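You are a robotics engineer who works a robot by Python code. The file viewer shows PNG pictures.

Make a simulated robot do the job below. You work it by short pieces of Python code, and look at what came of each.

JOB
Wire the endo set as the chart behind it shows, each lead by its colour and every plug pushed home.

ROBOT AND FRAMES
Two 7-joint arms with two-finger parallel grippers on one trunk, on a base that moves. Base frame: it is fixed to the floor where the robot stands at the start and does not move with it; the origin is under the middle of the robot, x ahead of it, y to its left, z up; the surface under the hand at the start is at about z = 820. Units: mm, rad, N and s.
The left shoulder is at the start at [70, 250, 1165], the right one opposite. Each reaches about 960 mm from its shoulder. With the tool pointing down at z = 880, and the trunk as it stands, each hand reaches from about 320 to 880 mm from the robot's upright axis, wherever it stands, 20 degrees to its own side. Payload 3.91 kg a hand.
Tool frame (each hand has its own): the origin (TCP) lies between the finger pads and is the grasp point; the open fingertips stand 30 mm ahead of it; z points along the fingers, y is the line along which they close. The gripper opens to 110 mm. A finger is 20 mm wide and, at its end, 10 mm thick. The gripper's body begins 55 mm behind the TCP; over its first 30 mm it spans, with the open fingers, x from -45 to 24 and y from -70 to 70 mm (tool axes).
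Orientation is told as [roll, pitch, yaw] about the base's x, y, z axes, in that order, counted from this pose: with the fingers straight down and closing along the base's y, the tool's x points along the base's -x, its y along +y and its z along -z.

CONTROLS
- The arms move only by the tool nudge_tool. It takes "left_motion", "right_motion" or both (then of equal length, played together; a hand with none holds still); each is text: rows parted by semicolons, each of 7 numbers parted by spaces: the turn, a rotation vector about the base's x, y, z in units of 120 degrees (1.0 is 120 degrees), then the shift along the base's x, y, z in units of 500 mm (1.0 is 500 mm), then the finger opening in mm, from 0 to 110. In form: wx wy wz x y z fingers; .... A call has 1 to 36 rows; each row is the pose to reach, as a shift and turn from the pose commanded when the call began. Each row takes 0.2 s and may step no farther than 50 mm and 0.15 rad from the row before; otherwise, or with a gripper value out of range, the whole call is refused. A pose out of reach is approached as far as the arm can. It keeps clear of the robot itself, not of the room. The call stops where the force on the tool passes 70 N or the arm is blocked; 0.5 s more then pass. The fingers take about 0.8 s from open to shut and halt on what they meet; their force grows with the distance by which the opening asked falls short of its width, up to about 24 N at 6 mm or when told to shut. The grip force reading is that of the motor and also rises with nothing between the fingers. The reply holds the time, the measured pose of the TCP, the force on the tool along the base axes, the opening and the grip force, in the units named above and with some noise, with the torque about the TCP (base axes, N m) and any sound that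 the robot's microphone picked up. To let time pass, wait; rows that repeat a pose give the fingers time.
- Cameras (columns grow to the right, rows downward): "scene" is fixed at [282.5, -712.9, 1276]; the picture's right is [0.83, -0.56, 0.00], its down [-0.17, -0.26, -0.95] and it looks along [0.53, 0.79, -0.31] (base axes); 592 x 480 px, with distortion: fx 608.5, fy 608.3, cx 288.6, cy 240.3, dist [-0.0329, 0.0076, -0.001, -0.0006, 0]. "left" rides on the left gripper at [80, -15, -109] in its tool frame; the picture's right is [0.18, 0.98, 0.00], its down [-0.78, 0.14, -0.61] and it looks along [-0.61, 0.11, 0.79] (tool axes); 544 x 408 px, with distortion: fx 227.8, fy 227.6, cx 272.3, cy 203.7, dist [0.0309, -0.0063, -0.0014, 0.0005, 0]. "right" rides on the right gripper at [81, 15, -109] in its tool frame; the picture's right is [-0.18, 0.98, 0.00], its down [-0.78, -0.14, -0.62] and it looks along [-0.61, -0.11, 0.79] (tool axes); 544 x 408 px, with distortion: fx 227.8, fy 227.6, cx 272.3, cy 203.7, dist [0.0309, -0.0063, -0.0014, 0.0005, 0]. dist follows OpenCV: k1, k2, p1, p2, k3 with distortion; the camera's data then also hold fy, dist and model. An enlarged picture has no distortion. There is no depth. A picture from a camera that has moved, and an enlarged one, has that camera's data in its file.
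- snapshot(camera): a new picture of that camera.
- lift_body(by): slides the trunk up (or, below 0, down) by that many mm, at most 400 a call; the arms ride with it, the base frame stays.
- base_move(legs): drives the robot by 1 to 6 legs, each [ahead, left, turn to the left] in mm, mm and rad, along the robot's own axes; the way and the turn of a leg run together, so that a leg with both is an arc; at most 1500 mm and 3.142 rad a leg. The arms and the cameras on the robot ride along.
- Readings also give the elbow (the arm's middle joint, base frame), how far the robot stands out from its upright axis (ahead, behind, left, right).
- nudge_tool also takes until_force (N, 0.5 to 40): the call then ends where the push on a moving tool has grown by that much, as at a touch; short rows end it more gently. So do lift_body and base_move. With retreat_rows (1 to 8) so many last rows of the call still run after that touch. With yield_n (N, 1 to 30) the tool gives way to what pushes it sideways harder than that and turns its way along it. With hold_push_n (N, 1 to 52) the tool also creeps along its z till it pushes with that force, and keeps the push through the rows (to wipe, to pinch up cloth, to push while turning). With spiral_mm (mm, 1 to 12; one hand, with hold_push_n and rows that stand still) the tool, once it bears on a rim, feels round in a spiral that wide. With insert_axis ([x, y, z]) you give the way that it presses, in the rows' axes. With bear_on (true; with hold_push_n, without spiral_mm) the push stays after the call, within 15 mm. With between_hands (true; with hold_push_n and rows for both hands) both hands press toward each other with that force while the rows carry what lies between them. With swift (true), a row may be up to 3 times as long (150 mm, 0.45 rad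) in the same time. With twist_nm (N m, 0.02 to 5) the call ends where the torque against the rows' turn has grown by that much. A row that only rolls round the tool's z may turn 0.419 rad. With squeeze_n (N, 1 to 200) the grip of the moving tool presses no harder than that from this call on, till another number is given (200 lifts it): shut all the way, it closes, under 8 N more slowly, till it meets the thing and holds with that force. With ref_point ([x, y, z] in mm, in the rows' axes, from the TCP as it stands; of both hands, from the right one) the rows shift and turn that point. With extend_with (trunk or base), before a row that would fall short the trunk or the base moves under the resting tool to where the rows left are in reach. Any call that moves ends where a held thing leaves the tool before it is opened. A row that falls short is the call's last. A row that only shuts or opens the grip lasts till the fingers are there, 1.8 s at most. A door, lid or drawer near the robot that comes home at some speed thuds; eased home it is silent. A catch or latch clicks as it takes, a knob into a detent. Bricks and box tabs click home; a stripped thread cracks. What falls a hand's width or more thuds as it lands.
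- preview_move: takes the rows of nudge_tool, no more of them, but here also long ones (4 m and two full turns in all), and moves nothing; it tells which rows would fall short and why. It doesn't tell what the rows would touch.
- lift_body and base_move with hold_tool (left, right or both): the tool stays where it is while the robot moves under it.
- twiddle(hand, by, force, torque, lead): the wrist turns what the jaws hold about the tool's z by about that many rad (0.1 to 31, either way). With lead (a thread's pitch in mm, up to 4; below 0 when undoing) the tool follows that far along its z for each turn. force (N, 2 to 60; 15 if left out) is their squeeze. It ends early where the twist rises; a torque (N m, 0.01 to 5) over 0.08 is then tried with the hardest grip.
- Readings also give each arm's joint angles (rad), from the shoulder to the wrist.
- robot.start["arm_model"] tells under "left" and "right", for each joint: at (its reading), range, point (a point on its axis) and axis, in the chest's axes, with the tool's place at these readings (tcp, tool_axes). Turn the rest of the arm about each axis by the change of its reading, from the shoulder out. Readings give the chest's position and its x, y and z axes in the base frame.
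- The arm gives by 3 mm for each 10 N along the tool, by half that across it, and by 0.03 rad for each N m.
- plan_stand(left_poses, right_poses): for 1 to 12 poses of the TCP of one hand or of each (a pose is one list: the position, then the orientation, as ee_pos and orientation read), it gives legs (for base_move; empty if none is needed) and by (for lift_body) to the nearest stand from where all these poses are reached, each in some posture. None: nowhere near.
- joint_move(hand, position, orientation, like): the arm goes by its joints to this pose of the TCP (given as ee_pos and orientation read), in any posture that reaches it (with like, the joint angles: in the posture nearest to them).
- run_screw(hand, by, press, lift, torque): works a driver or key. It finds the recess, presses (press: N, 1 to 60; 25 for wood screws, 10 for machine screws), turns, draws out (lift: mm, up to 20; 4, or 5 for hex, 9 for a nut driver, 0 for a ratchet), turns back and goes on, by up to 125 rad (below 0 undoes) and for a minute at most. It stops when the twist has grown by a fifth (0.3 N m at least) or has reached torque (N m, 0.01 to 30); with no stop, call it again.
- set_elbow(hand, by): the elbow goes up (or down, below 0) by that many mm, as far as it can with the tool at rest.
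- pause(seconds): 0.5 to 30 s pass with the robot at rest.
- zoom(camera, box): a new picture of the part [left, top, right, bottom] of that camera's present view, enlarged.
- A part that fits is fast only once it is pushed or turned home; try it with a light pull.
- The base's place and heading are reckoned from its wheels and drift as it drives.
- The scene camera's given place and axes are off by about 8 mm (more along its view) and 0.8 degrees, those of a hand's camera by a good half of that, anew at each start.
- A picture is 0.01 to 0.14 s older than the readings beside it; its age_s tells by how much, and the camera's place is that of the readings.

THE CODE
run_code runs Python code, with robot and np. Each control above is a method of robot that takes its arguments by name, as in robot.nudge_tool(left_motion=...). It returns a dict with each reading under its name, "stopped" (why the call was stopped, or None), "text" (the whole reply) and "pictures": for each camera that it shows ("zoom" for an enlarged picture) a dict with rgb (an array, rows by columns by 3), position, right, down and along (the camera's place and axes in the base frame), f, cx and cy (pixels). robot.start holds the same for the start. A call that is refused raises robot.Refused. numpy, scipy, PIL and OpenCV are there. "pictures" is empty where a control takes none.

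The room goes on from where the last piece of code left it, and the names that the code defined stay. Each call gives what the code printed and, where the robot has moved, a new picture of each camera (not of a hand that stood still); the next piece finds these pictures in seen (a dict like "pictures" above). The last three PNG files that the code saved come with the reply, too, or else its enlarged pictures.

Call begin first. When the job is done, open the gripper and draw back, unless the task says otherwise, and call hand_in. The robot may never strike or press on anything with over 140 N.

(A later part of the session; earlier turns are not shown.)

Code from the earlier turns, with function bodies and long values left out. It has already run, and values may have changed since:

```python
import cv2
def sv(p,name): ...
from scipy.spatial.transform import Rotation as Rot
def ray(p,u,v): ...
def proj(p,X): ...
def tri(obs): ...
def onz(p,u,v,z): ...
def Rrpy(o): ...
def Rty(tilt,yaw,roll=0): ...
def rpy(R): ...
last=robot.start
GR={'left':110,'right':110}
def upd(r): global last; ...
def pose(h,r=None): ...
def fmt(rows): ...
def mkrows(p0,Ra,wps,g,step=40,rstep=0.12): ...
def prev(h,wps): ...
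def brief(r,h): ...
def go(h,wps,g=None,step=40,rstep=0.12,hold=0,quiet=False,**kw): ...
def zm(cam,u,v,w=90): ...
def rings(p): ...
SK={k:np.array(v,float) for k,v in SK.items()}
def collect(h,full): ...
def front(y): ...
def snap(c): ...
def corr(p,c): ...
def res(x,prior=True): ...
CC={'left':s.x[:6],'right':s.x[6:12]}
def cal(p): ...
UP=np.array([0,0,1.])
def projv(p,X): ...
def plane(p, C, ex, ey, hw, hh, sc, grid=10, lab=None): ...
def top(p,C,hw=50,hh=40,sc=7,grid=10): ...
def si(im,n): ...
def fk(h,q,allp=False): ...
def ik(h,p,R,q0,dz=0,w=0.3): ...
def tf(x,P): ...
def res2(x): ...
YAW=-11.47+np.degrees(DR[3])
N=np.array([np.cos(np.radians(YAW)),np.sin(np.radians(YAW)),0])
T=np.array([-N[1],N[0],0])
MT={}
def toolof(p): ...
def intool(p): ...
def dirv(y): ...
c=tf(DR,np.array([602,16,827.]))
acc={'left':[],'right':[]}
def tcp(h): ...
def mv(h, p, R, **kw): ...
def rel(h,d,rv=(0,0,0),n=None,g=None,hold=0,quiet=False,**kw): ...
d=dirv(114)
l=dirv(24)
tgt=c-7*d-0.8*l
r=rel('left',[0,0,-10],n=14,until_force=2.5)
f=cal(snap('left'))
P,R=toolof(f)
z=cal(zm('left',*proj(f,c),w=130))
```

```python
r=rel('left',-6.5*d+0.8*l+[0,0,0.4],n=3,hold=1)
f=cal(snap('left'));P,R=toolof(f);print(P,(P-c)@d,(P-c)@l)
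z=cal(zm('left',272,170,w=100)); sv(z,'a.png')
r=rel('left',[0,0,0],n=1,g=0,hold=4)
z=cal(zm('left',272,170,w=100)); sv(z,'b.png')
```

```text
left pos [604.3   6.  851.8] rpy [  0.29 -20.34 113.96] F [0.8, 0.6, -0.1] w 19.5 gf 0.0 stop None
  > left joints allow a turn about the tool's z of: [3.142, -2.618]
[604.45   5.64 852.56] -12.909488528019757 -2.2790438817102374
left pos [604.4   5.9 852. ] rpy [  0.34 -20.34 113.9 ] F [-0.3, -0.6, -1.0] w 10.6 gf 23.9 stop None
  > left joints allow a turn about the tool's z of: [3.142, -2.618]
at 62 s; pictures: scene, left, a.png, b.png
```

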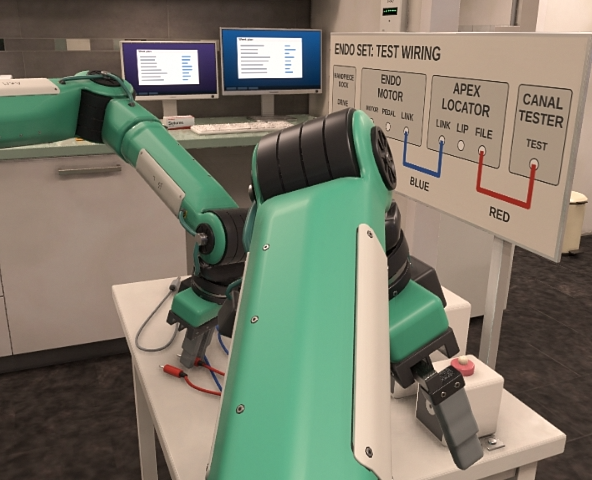

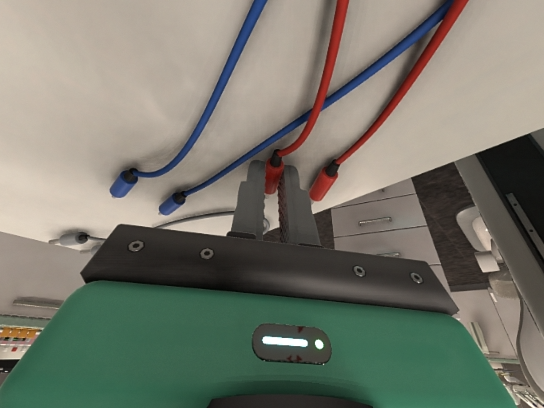

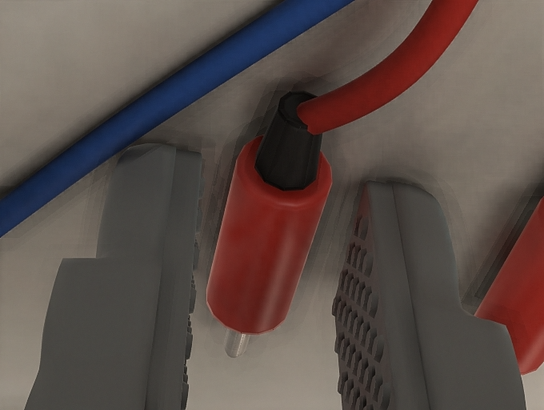

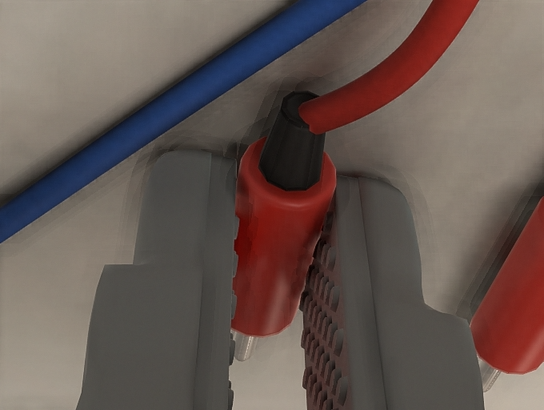

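```python
G0=z; Pg,Rg=toolof(z)
r=rel('left',[0,0,45],n=4,hold=1)
z=cal(zm('left',272,170,w=100)); sv(z,'a.png')
def camto(h,C,R): return np.array(C)-R@MT[h][0]
for yw in(40,55,70):
    R=Rty(42,yw);P=camto('right',SK['TEST']-30*N-290*T+[0,0,60],R)
    print(yw,P,prev('right',[([640,-480,1000],Rty(35,20)),(P,R)]))
    q,e,m=ik('right',P,R,np.array(last['right_joint angles']));print(q,e,m,fk('right',q,True)[2][3])
```

```text
left pos [604.6   8.1 897.2] rpy [  0.34 -20.34 113.9 ] F [-0.4, 0.3, -1.3] w 10.6 gf 23.9 stop None
  > left joints allow a turn about the tool's z of: [3.316, -2.618]
40 [ 791.72 -490.21  893.26] right hand would fall short: row 2 (row 2: joint 7 at its end (1 is at the shoulder); short by 145.0 mm and 0.297 rad; another posture of the arm reaches the last pose; with extend_with the robot looks for a place from which the rows are in reach)
[ 1.81  0.66 -2.38  1.45 -1.58  0.16 -3.  ] 56.779404930378305 3.9968028886505635e-15 [ 360.26 -622.7  1229.75]
55 [ 766.86 -463.69  893.26] right hand would fall short: row 2, 3 (row 2: joint 7 at its end (1 is at the shoulder); short by 60.0 mm and 0.227 rad; another posture of the arm reaches the last pose; with extend_with the robot looks for a place from which the rows are in reach)
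[ 1.82  0.55 -2.57  1.21 -2.86 -0.62 -1.79] 24.337868769448665 4.440892098500626e-16 [ 387.57 -594.26 1235.88]
70 [ 735.98 -444.52  893.26] right hand would fall short: row 2, 3 (row 2: joint 7 at its end (1 is at the shoulder); short by 57.0 mm and 0.332 rad; another posture of the arm reaches the last pose; with extend_with the robot looks for a place from which the rows are in reach)
[ 1.8   0.55 -2.57  1.21 -2.86 -0.79 -1.97] 34.5686114849454 4.440892098500626e-16 [ 387.73 -595.05 1231.96]
at 64 s; pictures: scene, left, a.png
```

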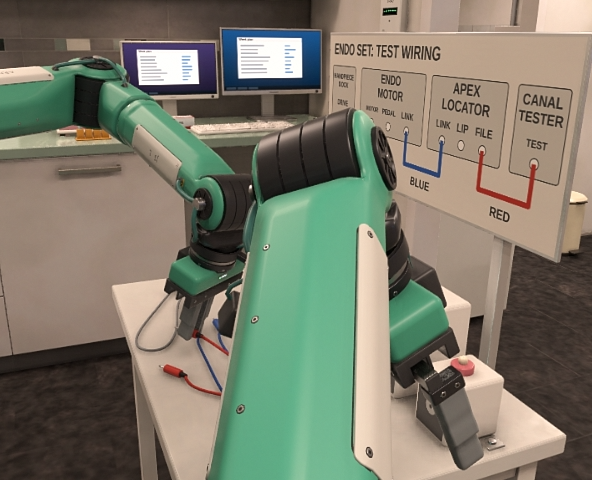

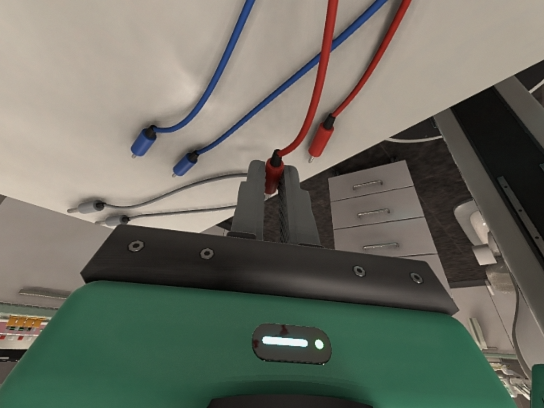

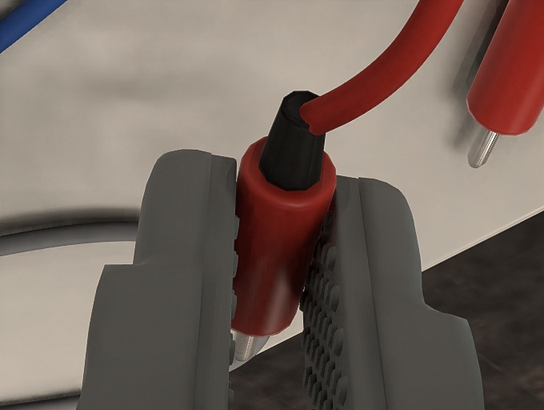

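```python
def campic(h,P,R):
    t,Mr=MT[h];q={k:v for k,v in robot.start['pictures'][h].items() if k!='rgb'};q['position']=P+R@t;q['right'],q['down'],q['along']=(R@Mr).T;return q
q0=np.array(last['right_joint angles'])
for back in(50,100,150):
  for tl in(35,45):
    for yw in(15,25,35):
        R=Rty(tl,yw);C=SK['TEST']-back*N-250*T+[0,0,70];P=camto('right',C,R)
        q,e,m=ik('right',P,R,q0)
        print(back,tl,yw,P,proj(campic('right',P,R),SK['TEST']).round(),q,round(e,1),round(m,2),fk('right',q,True)[2][3].round())
```

```text
50 35 15 [ 800.06 -503.44  886.53] [608. 124.] [ 1.57  0.7  -1.92  1.28 -1.57  0.63 -2.98] 2.7 0.03 [ 358. -631. 1162.]
50 35 25 [ 793.76 -480.75  886.53] [510. 157.] [ 1.63  0.69 -2.02  1.35 -1.57  0.56 -3.  ] 19.9 0.0 [ 360. -629. 1179.]
50 35 35 [ 783.61 -459.5   886.53] [442. 177.] [ 1.73  0.66 -2.19  1.44 -1.57  0.43 -3.  ] 38.0 0.0 [ 366. -621. 1208.]
50 45 15 [ 805.19 -502.06  910.56] [615.  73.] [ 1.71  0.7  -2.15  1.35 -1.57  0.35 -2.86] 2.2 0.15 [ 353. -634. 1201.]
50 45 25 [ 798.57 -478.51  910.56] [510. 110.] [ 1.66  0.73 -2.06  1.4  -1.57  0.37 -3.  ] 15.1 0.0 [ 347. -640. 1186.]
50 45 35 [ 787.96 -456.46  910.56] [438. 134.] [ 1.76  0.69 -2.23  1.48 -1.57  0.25 -3.  ] 34.0 0.0 [ 354. -631. 1216.]
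100 35 15 [ 751.13 -493.15  886.53] [508. 162.] [ 1.77  0.73 -2.24  1.48 -1.58  0.47 -2.8 ] 0.7 0.21 [ 342. -640. 1218.]
100 35 25 [ 744.83 -470.47  886.53] [440. 182.] [ 1.67  0.78 -2.06  1.51 -1.57  0.55 -3.  ] 6.3 0.0 [ 332. -651. 1188.]
100 35 35 [ 734.68 -449.22  886.53] [387. 195.] [ 1.78  0.73 -2.25  1.58 -1.57  0.42 -3.  ] 24.4 0.0 [ 342. -639. 1222.]
100 45 15 [ 756.25 -491.78  910.56] [507. 116.] [ 1.47  0.88 -1.74  1.55 -1.91  0.57 -2.75] 0.0 0.25 [ 298. -672. 1137.]
100 45 25 [ 749.64 -468.22  910.56] [436. 138.] [ 1.78  0.78 -2.23  1.56 -1.57  0.29 -2.94] 4.8 0.06 [ 326. -652. 1218.]
100 45 35 [ 739.03 -446.17  910.56] [382. 153.] [ 1.82  0.76 -2.3   1.62 -1.57  0.22 -3.  ] 21.1 0.0 [ 330. -647. 1231.]
150 35 15 [ 702.2  -482.87  886.53] [447. 186.] [ 1.36  0.93 -1.61  1.67 -1.94  0.8  -2.75] 0.0 0.25 [ 276. -682. 1115.]
150 35 25 [ 695.89 -460.18  886.53] [392. 199.] [ 1.85  0.79 -2.32  1.68 -1.61  0.41 -2.86] 1.9 0.14 [ 318. -655. 1235.]
150 35 35 [ 685.75 -438.93  886.53] [347. 208.] [ 1.85  0.79 -2.32  1.72 -1.57  0.4  -3.  ] 11.8 0.0 [ 318. -654. 1235.]
150 45 15 [ 707.32 -481.49  910.56] [443. 142.] [ 1.14  0.97 -1.31  1.73 -2.09  0.76 -2.75] 0.0 0.25 [ 249. -685. 1072.]
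150 45 25 [ 700.71 -457.94  910.56] [387. 157.] [ 1.81  0.87 -2.24  1.72 -1.79  0.3  -2.75] 0.0 0.25 [ 293. -673. 1220.]
150 45 35 [ 690.1  -435.89  910.56] [341. 167.] [ 1.87  0.84 -2.34  1.75 -1.6   0.22 -3.  ] 9.2 0.0 [ 302. -665. 1238.]
at 64 s; pictures: none, as the robot has not moved
```

```python
R=Rty(42,12);P=camto('right',SK['TEST']-120*N-250*T+[0,0,75],R)
wp=[([660,-480,990],Rty(35,0)),(P,R)]
tx=prev('right',wp);print(P,tx)
if 'every row' in tx:
    r=go('right',wp,g=5,hold=1);print(r['right_joint angles'],r['right_elbow'])
wp=[([640,-40,915],Rty(20,80)),([680,-130,915],Rty(20,30)),([690,-210,915],Rty(20,YAW))]
tx=prev('left',wp);print(tx)
if 'every row' in tx:
    r=go('left',wp,step=15,rstep=0.08,hold=1)
```

```text
[ 736.73 -495.16  908.26] every row is in reach
right pos [ 734.7 -495.2  910.9] rpy [  0.23 -42.06  11.63] F [-0.2, -0.1, -0.1] w 4.8 gf 0.1 stop None
  > right joints allow a turn about the tool's z of: [6.283, -0.175]
[0.838, 0.78, -0.784, 1.63, -2.199, 1.07, -2.944] [262.9, -641.1, 981.1]
every row is in reach
left pos [ 689.6 -211.4  913. ] rpy [ -0.06 -19.94 -11.8 ] F [-0.3, 0.0, -0.3] w 10.6 gf 23.8 stop None
  > left joints allow a turn about the tool's z of: [1.222, -5.236]
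at 72 s; pictures: scene, right, left
```

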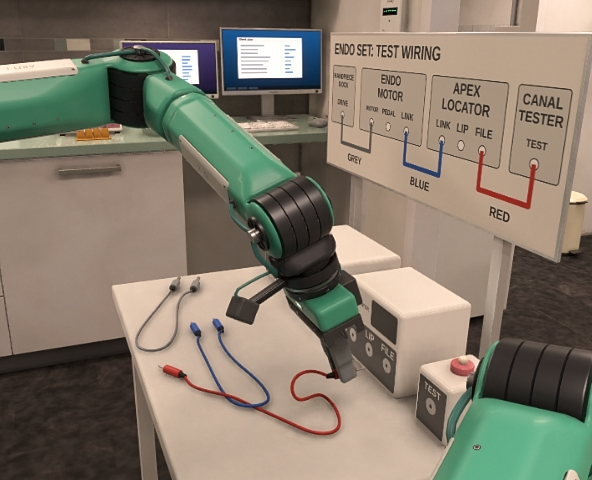

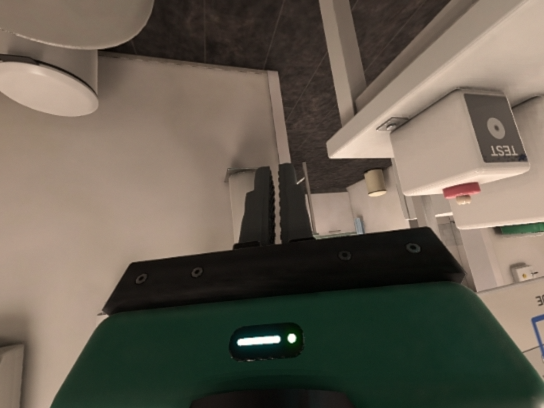

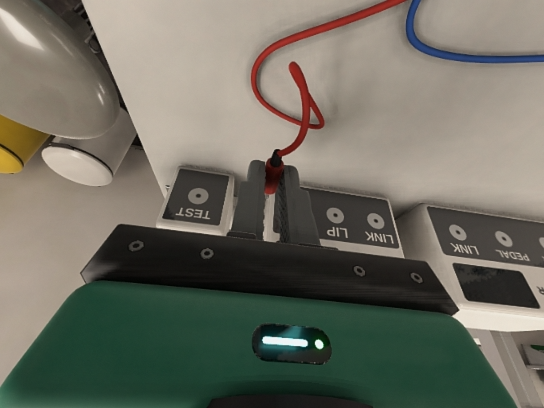

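```python
RI=Rty(20,YAW)
K='TEST'
Pt=SK[K]-49*N+[0,0,26.3]
r=go('left',[(Pt-20*N+[0,0,10],RI),(Pt,RI)],step=15,hold=2)
f=cal(snap('left'));P,R=toolof(f);print(P-Pt,np.degrees(rpy(R)))
zl=cal(zm('left',268,180,w=90)); sv(zl,'a.png')
fr=cal(snap('right'));uv=proj(fr,SK[K]-20*N)
zr=cal(zm('right',*uv,w=100)); sv(zr,'b.png'); print(rings(zr),proj(zr,SK[K]),proj(zl,SK[K]))
si(plane(zr,SK[K],N,UP,50,30,7,5),'c.png')
```

```text
left pos [ 721.1 -284.9  886. ] rpy [ -0.06 -19.94 -11.8 ] F [-0.9, 0.2, 0.3] w 10.6 gf 24.1 stop None
  > left joints allow a turn about the tool's z of: [1.222, -5.236]
[1.52 0.69 1.8 ] [ -0.02 -19.92 -11.77]
[array([284.07, 277.74,  75.32, 126.  ])] [301.21 275.87] [237.47 341.86]
at 74 s; pictures: scene, left, a.png, b.png, c.png
```

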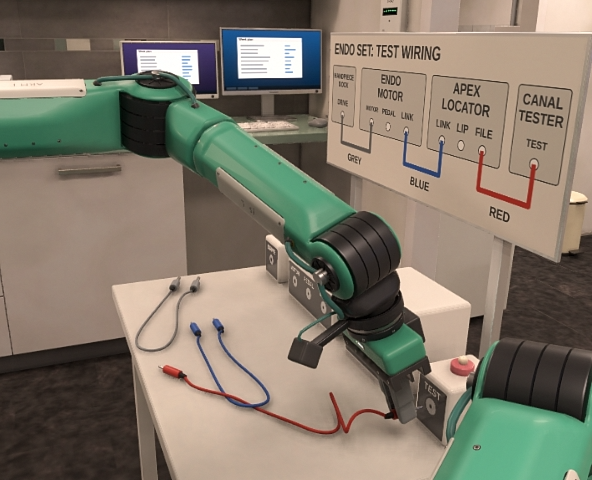

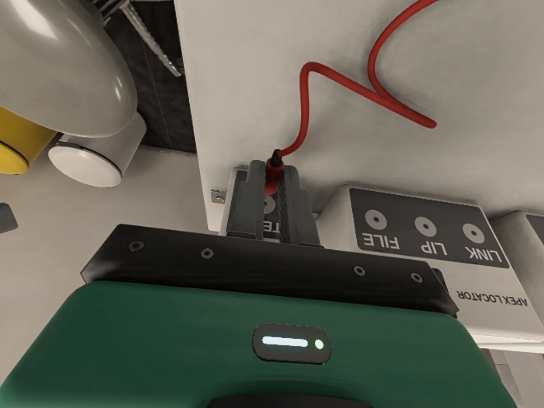

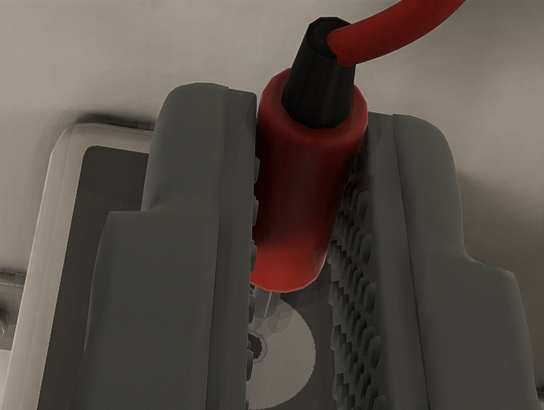

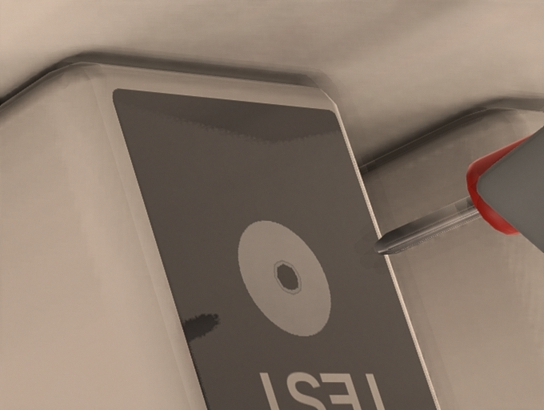

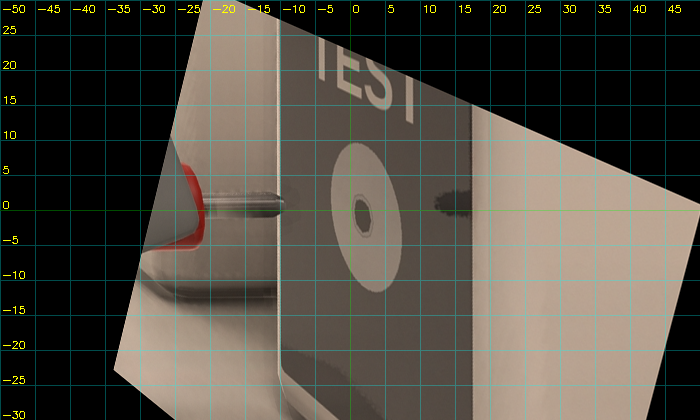

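```python
def crop(p,u,v,hw=70,sc=5,marks=()):
    u=int(u);v=int(v)
    im=cv2.warpAffine(p['rgb'],np.array([[sc,0,-(u-hw)*sc],[0,sc,-(v-hw)*sc]],float),(2*hw*sc,2*hw*sc),flags=cv2.INTER_CUBIC).astype(float)
    g=im.max(2);lo,hi=np.percentile(im[g>0],0.5),np.percentile(im[g>0],99.7)
    im=np.clip((im-lo)/(hi-lo)*255,0,255).astype(np.uint8)
    for a in range((u-hw)//10*10+10,u+hw,10):
        x=(a-u+hw)*sc
        for b in range((v-hw)//10*10+10,v+hw,10): cv2.circle(im,(x,(b-v+hw)*sc),1,(0,255,255),-1)
        if a%20==0: cv2.putText(im,str(a),(x-12,12),0,0.4,(255,255,0),1)
    for b in range((v-hw)//10*10+10,v+hw,10):
        if b%20==0: cv2.putText(im,str(b),(0,(b-v+hw)*sc+4),0,0.4,(255,255,0),1)
    for pts,col in marks:
        q=(np.array(pts)-[u-hw,v-hw])*sc
        cv2.polylines(im,[np.round(q*16).astype(np.int32)],False,col,1,cv2.LINE_AA,4)
    return im
si(crop(zl,265,335,80,4),'a.png'); si(crop(zr,335,260,80,4),'b.png')
```

```text
at 74 s; pictures: a.png, b.png
```

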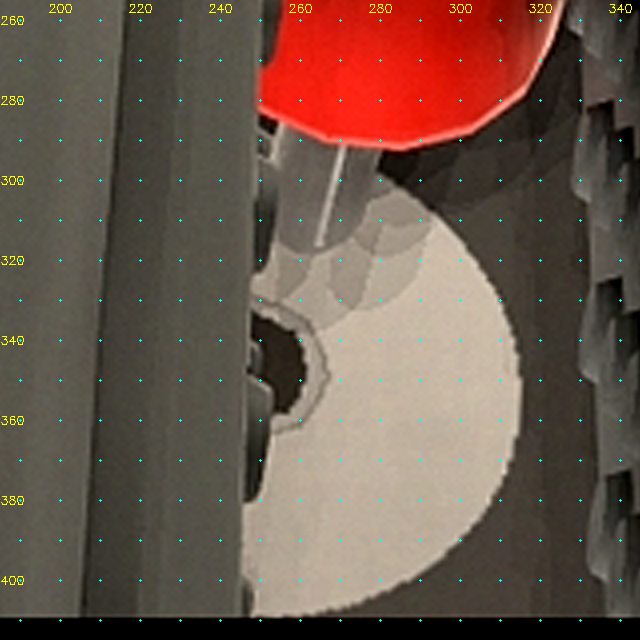

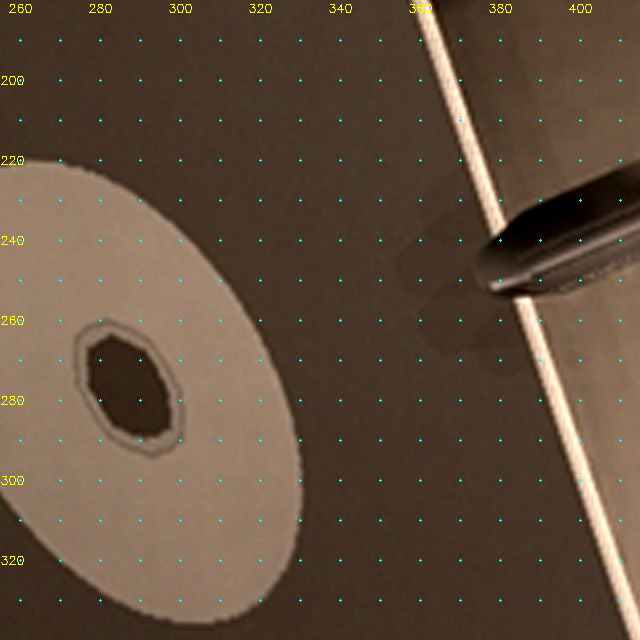

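```python
B=np.array([N,T,UP])
def offs(zl,zr,sl,sr,tl,tr):
    S_,e1=tri([(zl,*sl),(zr,*sr)]);T_,e2=tri([(zl,*tl),(zr,*tr)])
    P,R=toolof(zl)
    print('sock-SK',B@(S_-SK[K]),e1,'tip-sock (N,T,up)',B@(T_-S_),e2,'tip-TCP',B@(T_-P))
    return B@(T_-S_)
o=offs(zl,zr,(248.5,346),(287.3,276.5),(264,313),(376,247))
```

```text
sock-SK [ 2.63  1.87 -1.34] [0.06 0.06] tip-sock (N,T,up) [-10.92   0.65   1.22] [0.19 0.19] tip-TCP [ 39.37   1.53 -28.22]
at 74 s; pictures: none, as the robot has not moved
```

```python
r=rel('left',7*N-0.65*T-1.2*UP,n=4,hold=2)
def look(K,back=10,wr=90):
    global zl,zr
    zl=cal(zm('left',268,190,w=90))
    fr=cal(snap('right'));uv=proj(fr,SK[K]-back*N)
    zr=cal(zm('right',*uv,w=wr))
    print('tcp-SK',B@(toolof(zl)[0]-SK[K]),np.degrees(rpy(toolof(zl)[1])),'rings',rings(zr),rings(zl))
    si(crop(zl,265,265,80,4),'a.png'); si(crop(zr,*proj(zr,SK[K]-4*N),80,4),'b.png')
look(K)
```

```text
left pos [ 730.3 -286.8  885. ] rpy [ -0.06 -19.88 -11.92] F [0.3, 0.2, -0.3] w 10.6 gf 24.1 stop None
  > left joints allow a turn about the tool's z of: [1.222, -5.236]
tcp-SK [-39.94   1.09  26.63] [ -0.06 -19.84 -11.84] rings [] []
at 75 s; pictures: scene, left, a.png, b.png
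```

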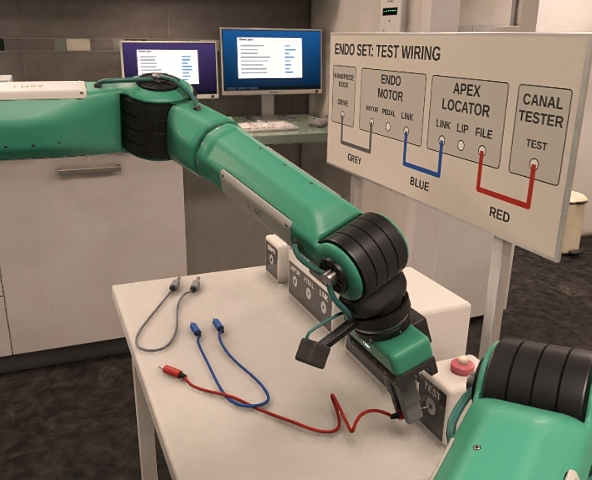

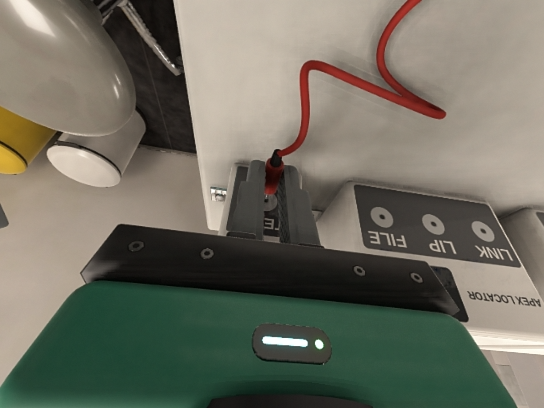

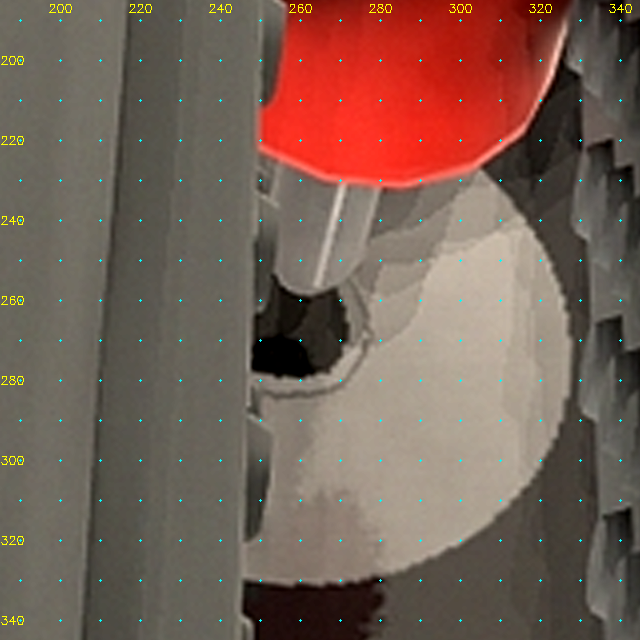

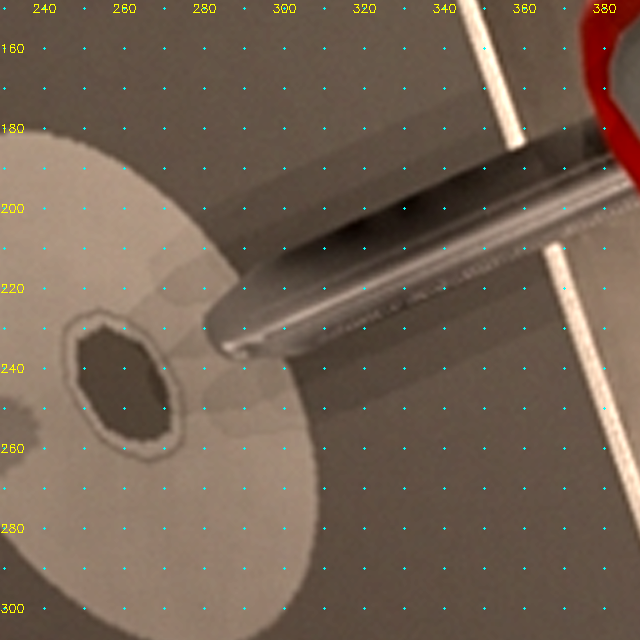

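```python
o=offs(zl,zr,(258,266),(260,244.5),(264,253),(284,231))
P1=toolof(zl)[0]
r=rel('left',-o[1]*T-o[2]*UP+1*N,n=2,hold=1)
r=rel('left',8*N,n=10,hold=2,until_force=8)
print(B@np.array(r['left_contact_force']),r.get('left_mean force'))
look(K)
```

```text
sock-SK [ 2.79  2.22 -1.39] [0.01 0.01] tip-sock (N,T,up) [-2.8   0.38 -0.48] [0.07 0.07] tip-TCP [ 39.93   1.52 -28.5 ]
left pos [ 730.4 -287.5  886.5] rpy [ -0.06 -19.88 -11.8 ] F [0.3, 0.2, 0.0] w 10.6 gf 23.8 stop None
  > left joints allow a turn about the tool's z of: [1.222, -5.236]
left pos [ 735.1 -288.3  885.8] rpy [  0.11 -19.65 -11.92] F [-2.3, 1.7, -0.6] w 10.6 gf 24.1 stop None
  > left joints allow a turn about the tool's z of: [1.047, -5.236]
[-2.6   1.19 -0.6 ] [-1.99, 1.53, -1.69]
tcp-SK [-33.52   0.49  27.11] [  0.25 -19.58 -11.87] rings [] []
at 79 s; pictures: scene, left, a.png, b.png
```

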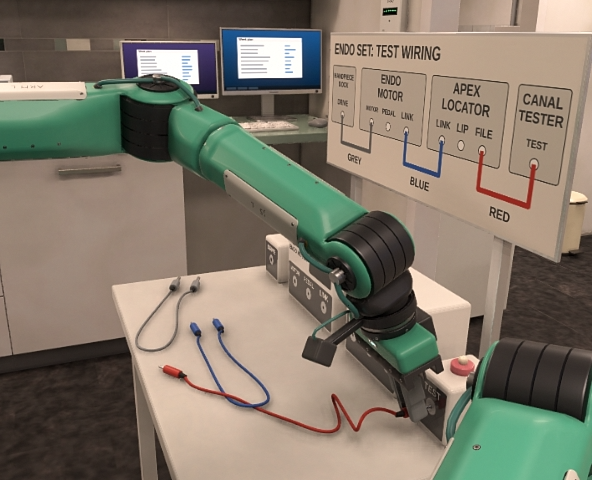

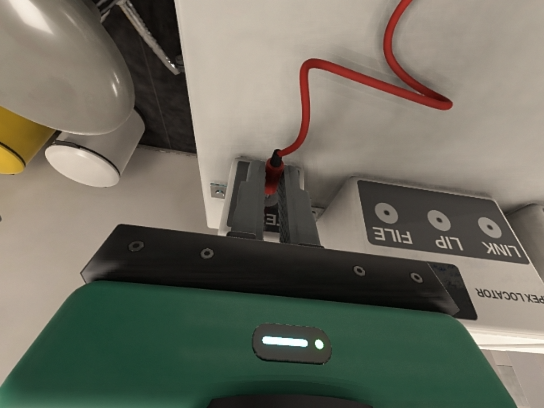

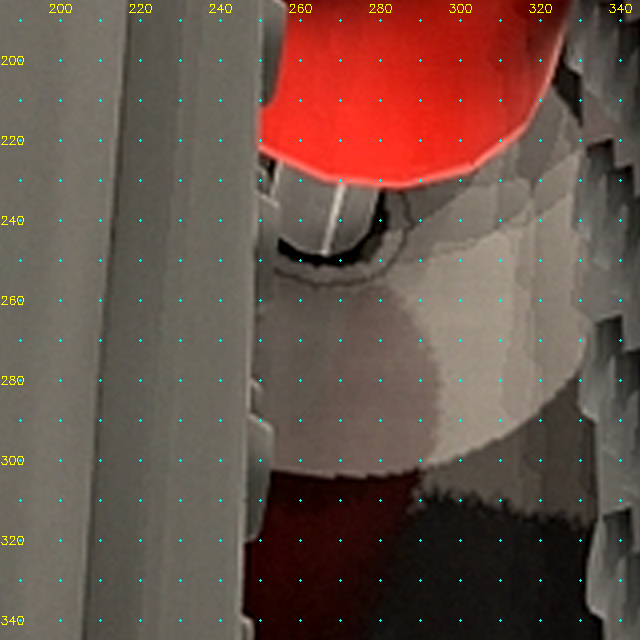

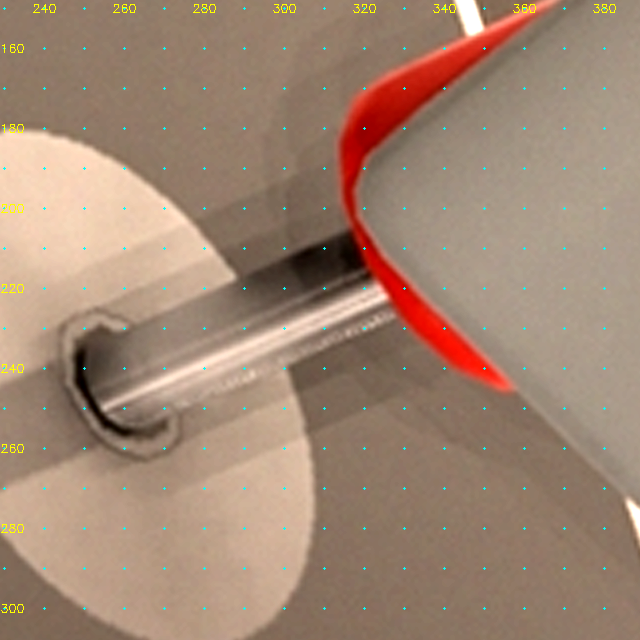

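```python
def push(K,step,n,lim=18,d2=(0,0),gain=0.1):
    for i in range(n):
        F=B@np.array(last.get('left_mean force',last['left_contact_force']))
        cor=np.clip(F[1:]*gain,-0.4,0.4)
        r=rel('left',step*N+cor[0]*T+cor[1]*UP,n=2,hold=3,quiet=True,until_force=lim)
        F=B@np.array(r.get('left_mean force',r['left_contact_force']))
        P,R=tcp('left')
        snd=[l for l in r['text'].split('\n') if not any(l.startswith(k) for k in ('left','right','time_s','trunk','robot x','stands','chest'))]
        print(B@(P-SK[K]),B@(np.array(r['left_ee_pos'])-SK[K]),'F',F,'w',r['left_gripper_width'],snd)
        if r['stopped'] or F[0]<-lim: break
push(K,2,6,lim=14)
look(K)
```

```text
[-30.26   0.06  26.71] [-29.71  -1.6   25.32] F [-2.98  2.56  0.09] w 10.6 []
[-29.06  -0.07  27.24] [-27.68  -0.05  27.62] F [-5.13  2.32  0.21] w 10.6 []
[-28.42  -0.83  27.15] [-26.96  -0.11  26.72] F [-8.03  3.43  0.75] w 10.6 []
[-26.3   -0.11  27.71] [-27.24  -1.19  26.82] F [-10.42   3.12   0.57] w 10.6 []
[-23.24   0.32  27.02] [-23.22  -0.85  27.62] F [-8.97  1.88  0.34] w 10.6 ['heard: snap']
[-22.3   -1.96  28.13] [-22.64  -0.22  27.02] F [-9.69  1.26  0.25] w 10.6 []
tcp-SK [-22.3   -1.96  28.13] [  0.15 -19.3  -12.01] rings [] []
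at 86 s; pictures: scene, left, a.png, b.png
```

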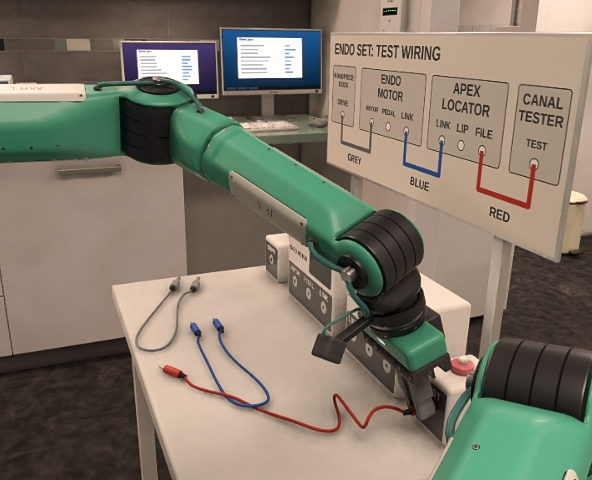

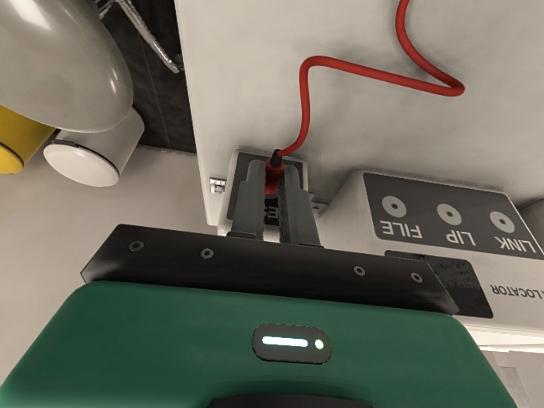

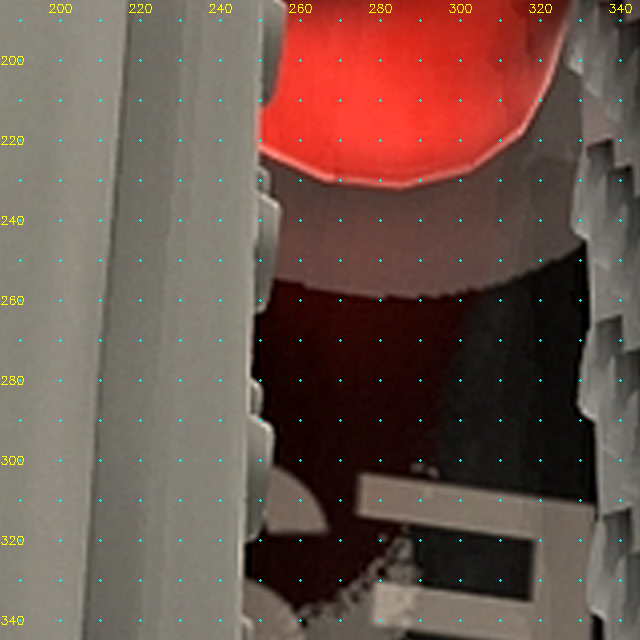

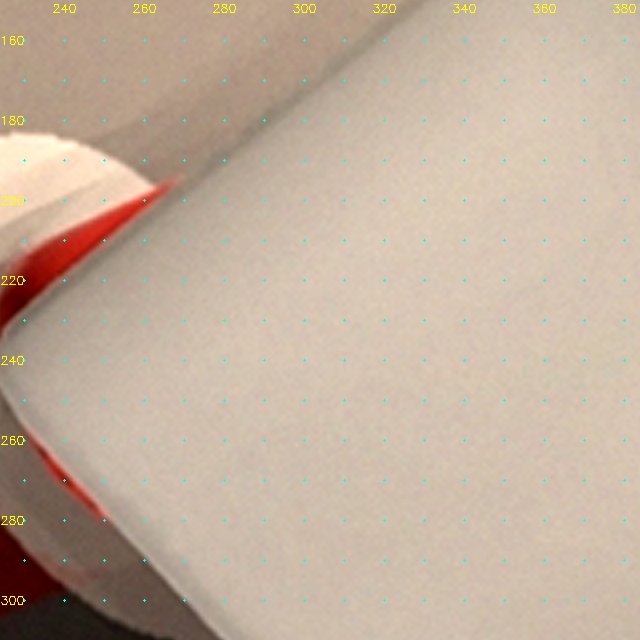

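```python
push(K,1.2,2,lim=15)
r=rel('left',-2.0*N,n=2,hold=3);print(B@np.array(r['left_mean force']))
r=rel('left',[0,0,0],n=1,g=24,hold=3)
r=rel('left',-12*N+35*UP,n=4,hold=2)
fr=cal(snap('right'));zr=cal(zm('right',*proj(fr,SK[K]-15*N),w=100));sv(zr,'a.png')
fl=cal(snap('left'));zl=cal(zm('left',*proj(fl,SK[K]-15*N),w=90));sv(zl,'b.png')
```

```text
[-22.25  -1.96  28.06] [-22.56  -0.1   27.02] F [-10.35   0.96   0.38] w 10.6 []
[-23.81  -0.61  27.11] [-22.54  -0.2   27.12] F [-12.29   1.96   0.44] w 10.6 []
left pos [ 745.5 -289.2  885.9] rpy [  0.11 -19.25 -11.97] F [-9.4, 3.6, -0.2] w 10.6 gf 24.0 stop None
  > left joints allow a turn about the tool's z of: [1.047, -5.236]
[-10.5    1.29   0.19]
left pos [ 745.2 -289.1  886. ] rpy [  0.34 -19.25 -11.97] F [-0.2, 0.0, 0.0] w 23.8 gf 0.1 stop None
  > left joints allow a turn about the tool's z of: [1.047, -5.236]
left pos [ 738.6 -287.7  920.1] rpy [  0.11 -19.71 -11.8 ] F [0.6, -0.4, -0.2] w 23.8 gf 0.1 stop None
  > left joints allow a turn about the tool's z of: [1.047, -5.236]
at 93 s; pictures: scene, left, a.png, b.png
```

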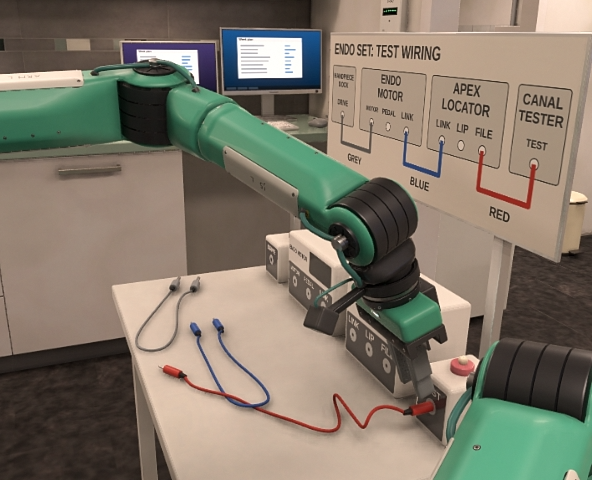

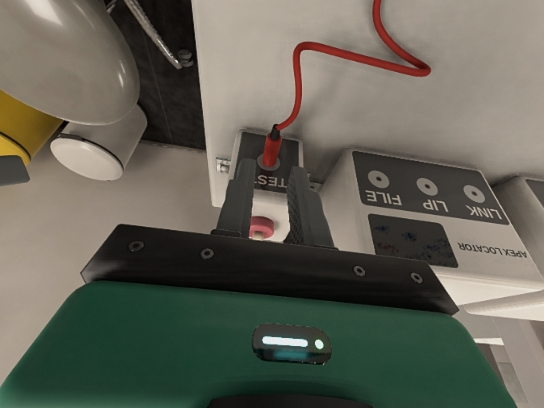

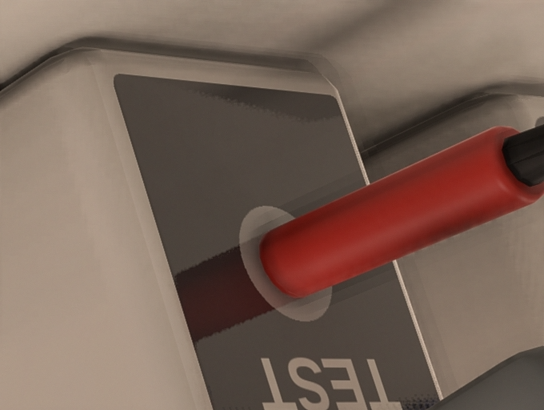

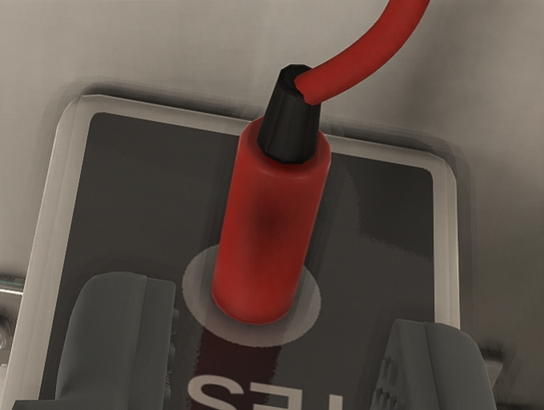

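```python
si(np.hstack([plane(zr,SK[K]+2.5*N,-T,UP,20,20,10,2),plane(zl,SK[K]+2.5*N,-T,UP,20,20,10,2)]),'a.png')
print(zr['position']-SK[K],zl['position']-SK[K])
```

```text
[-169.97 -220.92   75.49] [-145.36   15.54  139.71]
at 93 s; pictures: a.png
```

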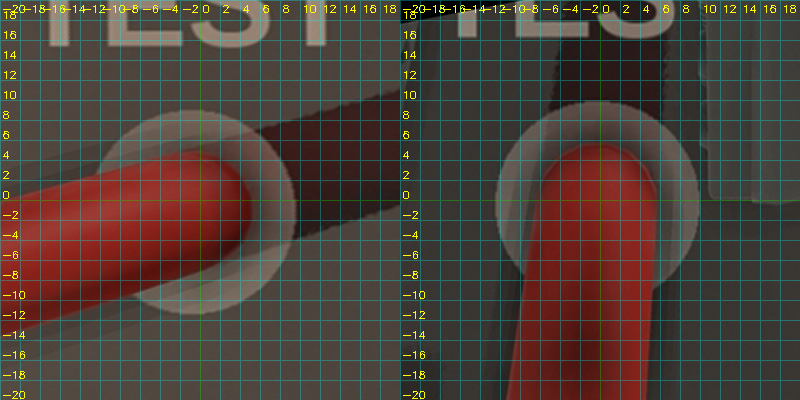

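```python
def hover(c,yaw,via=(),zz=880,g=20,tilt=20):
    d=dirv(yaw);P=np.array([c[0],c[1],zz])-8*d
    wp=list(via)+[(P+[0,0,40],Rty(tilt,yaw)),(P,Rty(tilt,yaw))]
    tx=prev('left',wp)
    if 'every row' not in tx: print(tx);return
    go('left',wp,g=g,hold=2)
    mapit(c,yaw)
def mapit(c,yaw,zp=826):
    f=cal(snap('left'));P,R=toolof(f);d=dirv(yaw);l=dirv(yaw-90);c=np.array([c[0],c[1],zp])
    print('tcp',P,np.degrees(rpy(R)),'along',round((P-c)@d,1),'right',round((P-c)@l,1))
    z=cal(zm('left',*proj(f,c),w=130))
    si(plane(z,c,l,d,40,40,8,5),'b.png')
c=np.array([567.,2,826]);yaw=114
hover(c,yaw,via=[([690,-260,960],Rty(20,0)),([620,-100,960],Rty(20,60))])
```

```text
left pos [569.2  -3.6 882.1] rpy [ -0.06 -20.   113.9 ] F [-0.2, 0.1, 0.5] w 19.9 gf 0.0 stop None
  > left joints allow a turn about the tool's z of: [3.316, -2.618]
tcp [570.23  -3.04 880.66] [ -0.18 -20.03 113.81] along -5.9 right 0.9
at 97 s; pictures: scene, left, b.png
```

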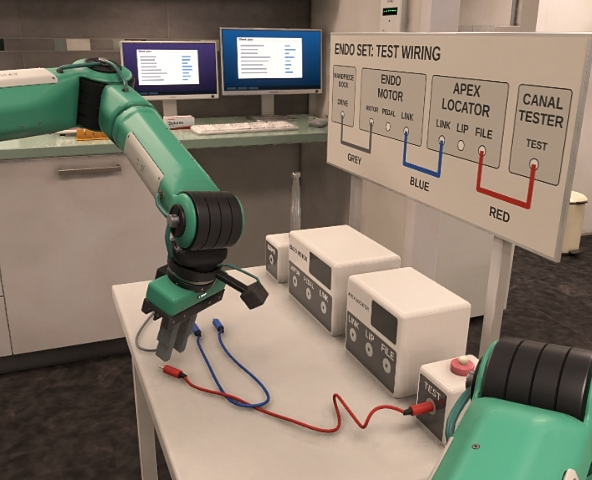

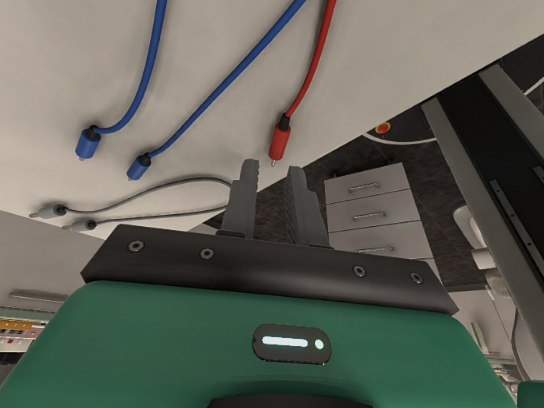

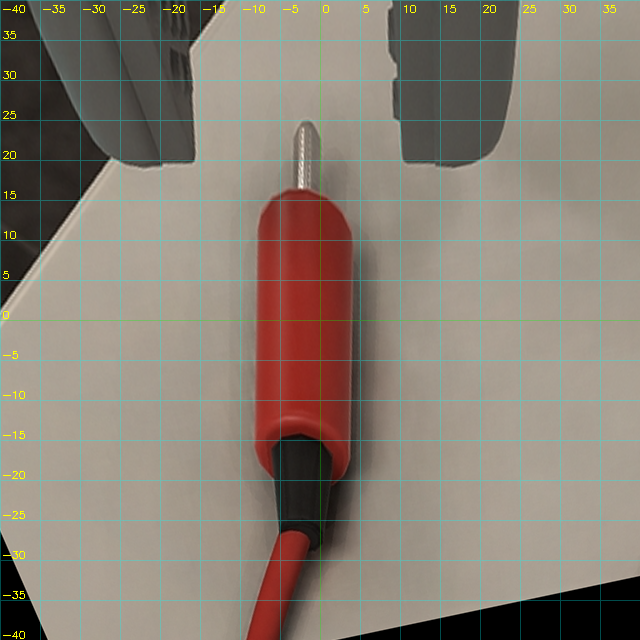

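```python
def down(c,yaw,al,lat,dyaw=0):
    d=dirv(yaw);l=dirv(yaw-90);c=np.array([c[0],c[1],0.])
    P,R=tcp('left');tg=c+al*d+lat*l;tg[2]=866
    rel('left',tg-P,rv=(0,0,dyaw),n=3,hold=1,quiet=True)
    rel('left',[0,0,-9],n=3,until_force=3,quiet=True)
    r=rel('left',[0,0,-9],n=12,until_force=2.5)
    rel('left',[0,0,0.4],n=1,hold=1,quiet=True)
    mapit(c,yaw)
down(c,yaw,-12.5,-2.3)
```

```text
left pos [568.  -11.8 851.2] rpy [ -0.11 -19.94 113.85] F [-0.5, -0.3, 0.0] w 19.9 gf 0.1 stop stopped in row 10 (left hand): the force on the tool changed by as much as was asked; the commanded pose now lies on the row's line, as far along as the tool got
  > left joints allow a turn about the tool's z of: [3.316, -2.618]
  > stopped in row 10 (left hand): the force on the tool changed by as much as was asked; the commanded pose now lies on the row's line, as far along as the tool got
tcp [567.69 -10.74 852.6 ] [ -0.14 -20.15 113.81] along -11.9 right -4.5
at 103 s; pictures: scene, left, b.png
```

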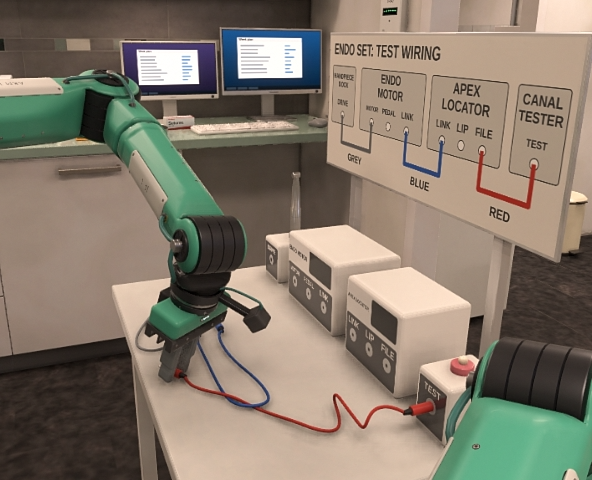

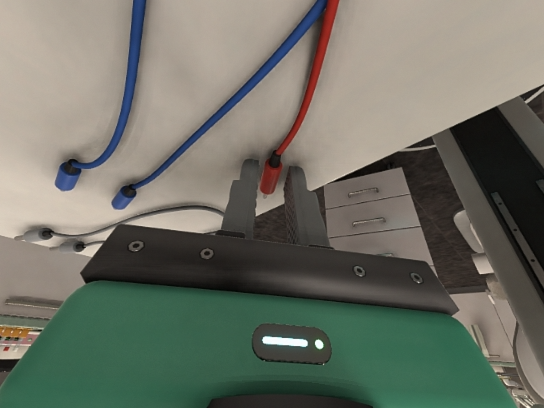

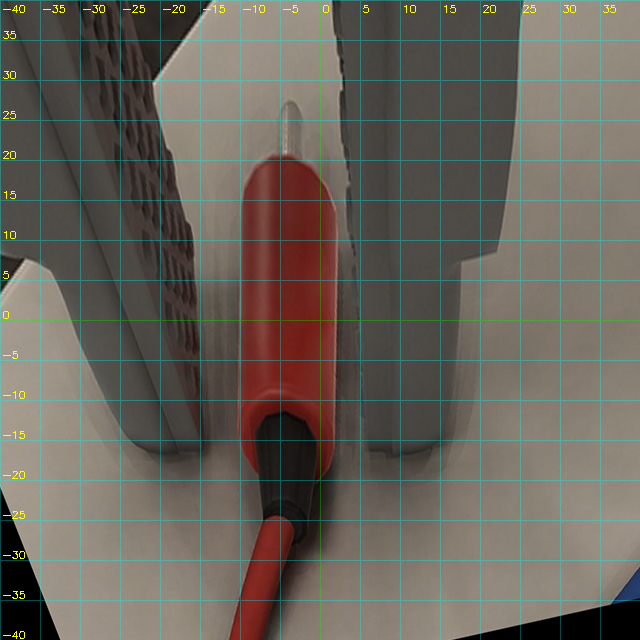

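```python
r=rel('left',[0,0,0],n=1,g=0,hold=4)
G0=cal(zm('left',272,170,w=100)); sv(G0,'a.png')
r=rel('left',[0,0,40],n=4,hold=1)
R=Rty(42,12);P=camto('right',SK['FILE']-160*N-290*T+[0,0,80],R)
tx=prev('right',[(P,R)]);print(P,tx)
if 'every row' in tx: r=go('right',[(P,R)],hold=1)
wp=[([610,-30,900],Rty(20,80)),([670,-80,900],Rty(20,35))]
r=go('left',wp,step=12,rstep=0.07,hold=1)
```

```text
left pos [570.  -10.6 851.6] rpy [ -0.11 -20.11 113.85] F [0.0, -0.9, 0.4] w 11.0 gf 24.2 stop None
  > left joints allow a turn about the tool's z of: [3.316, -2.618]
left pos [568.9 -11.4 892.3] rpy [ -0.11 -20.11 113.85] F [0.0, -0.1, -0.7] w 11.0 gf 23.9 stop None
  > left joints allow a turn about the tool's z of: [3.316, -2.618]
[ 711.04 -426.73  913.01] every row is in reach
right pos [ 710.  -425.5  911.6] rpy [  0.34 -42.    11.57] F [-0.1, 0.2, 0.0] w 4.8 gf 0.1 stop None
  > right joints allow a turn about the tool's z of: [6.283, -0.349]
left pos [670.  -79.7 899. ] rpy [  0.06 -20.28  35.29] F [0.7, 0.1, 0.1] w 11.0 gf 23.7 stop None
  > left joints allow a turn about the tool's z of: [2.094, -4.014]
at 111 s; pictures: scene, right, left, a.png
```

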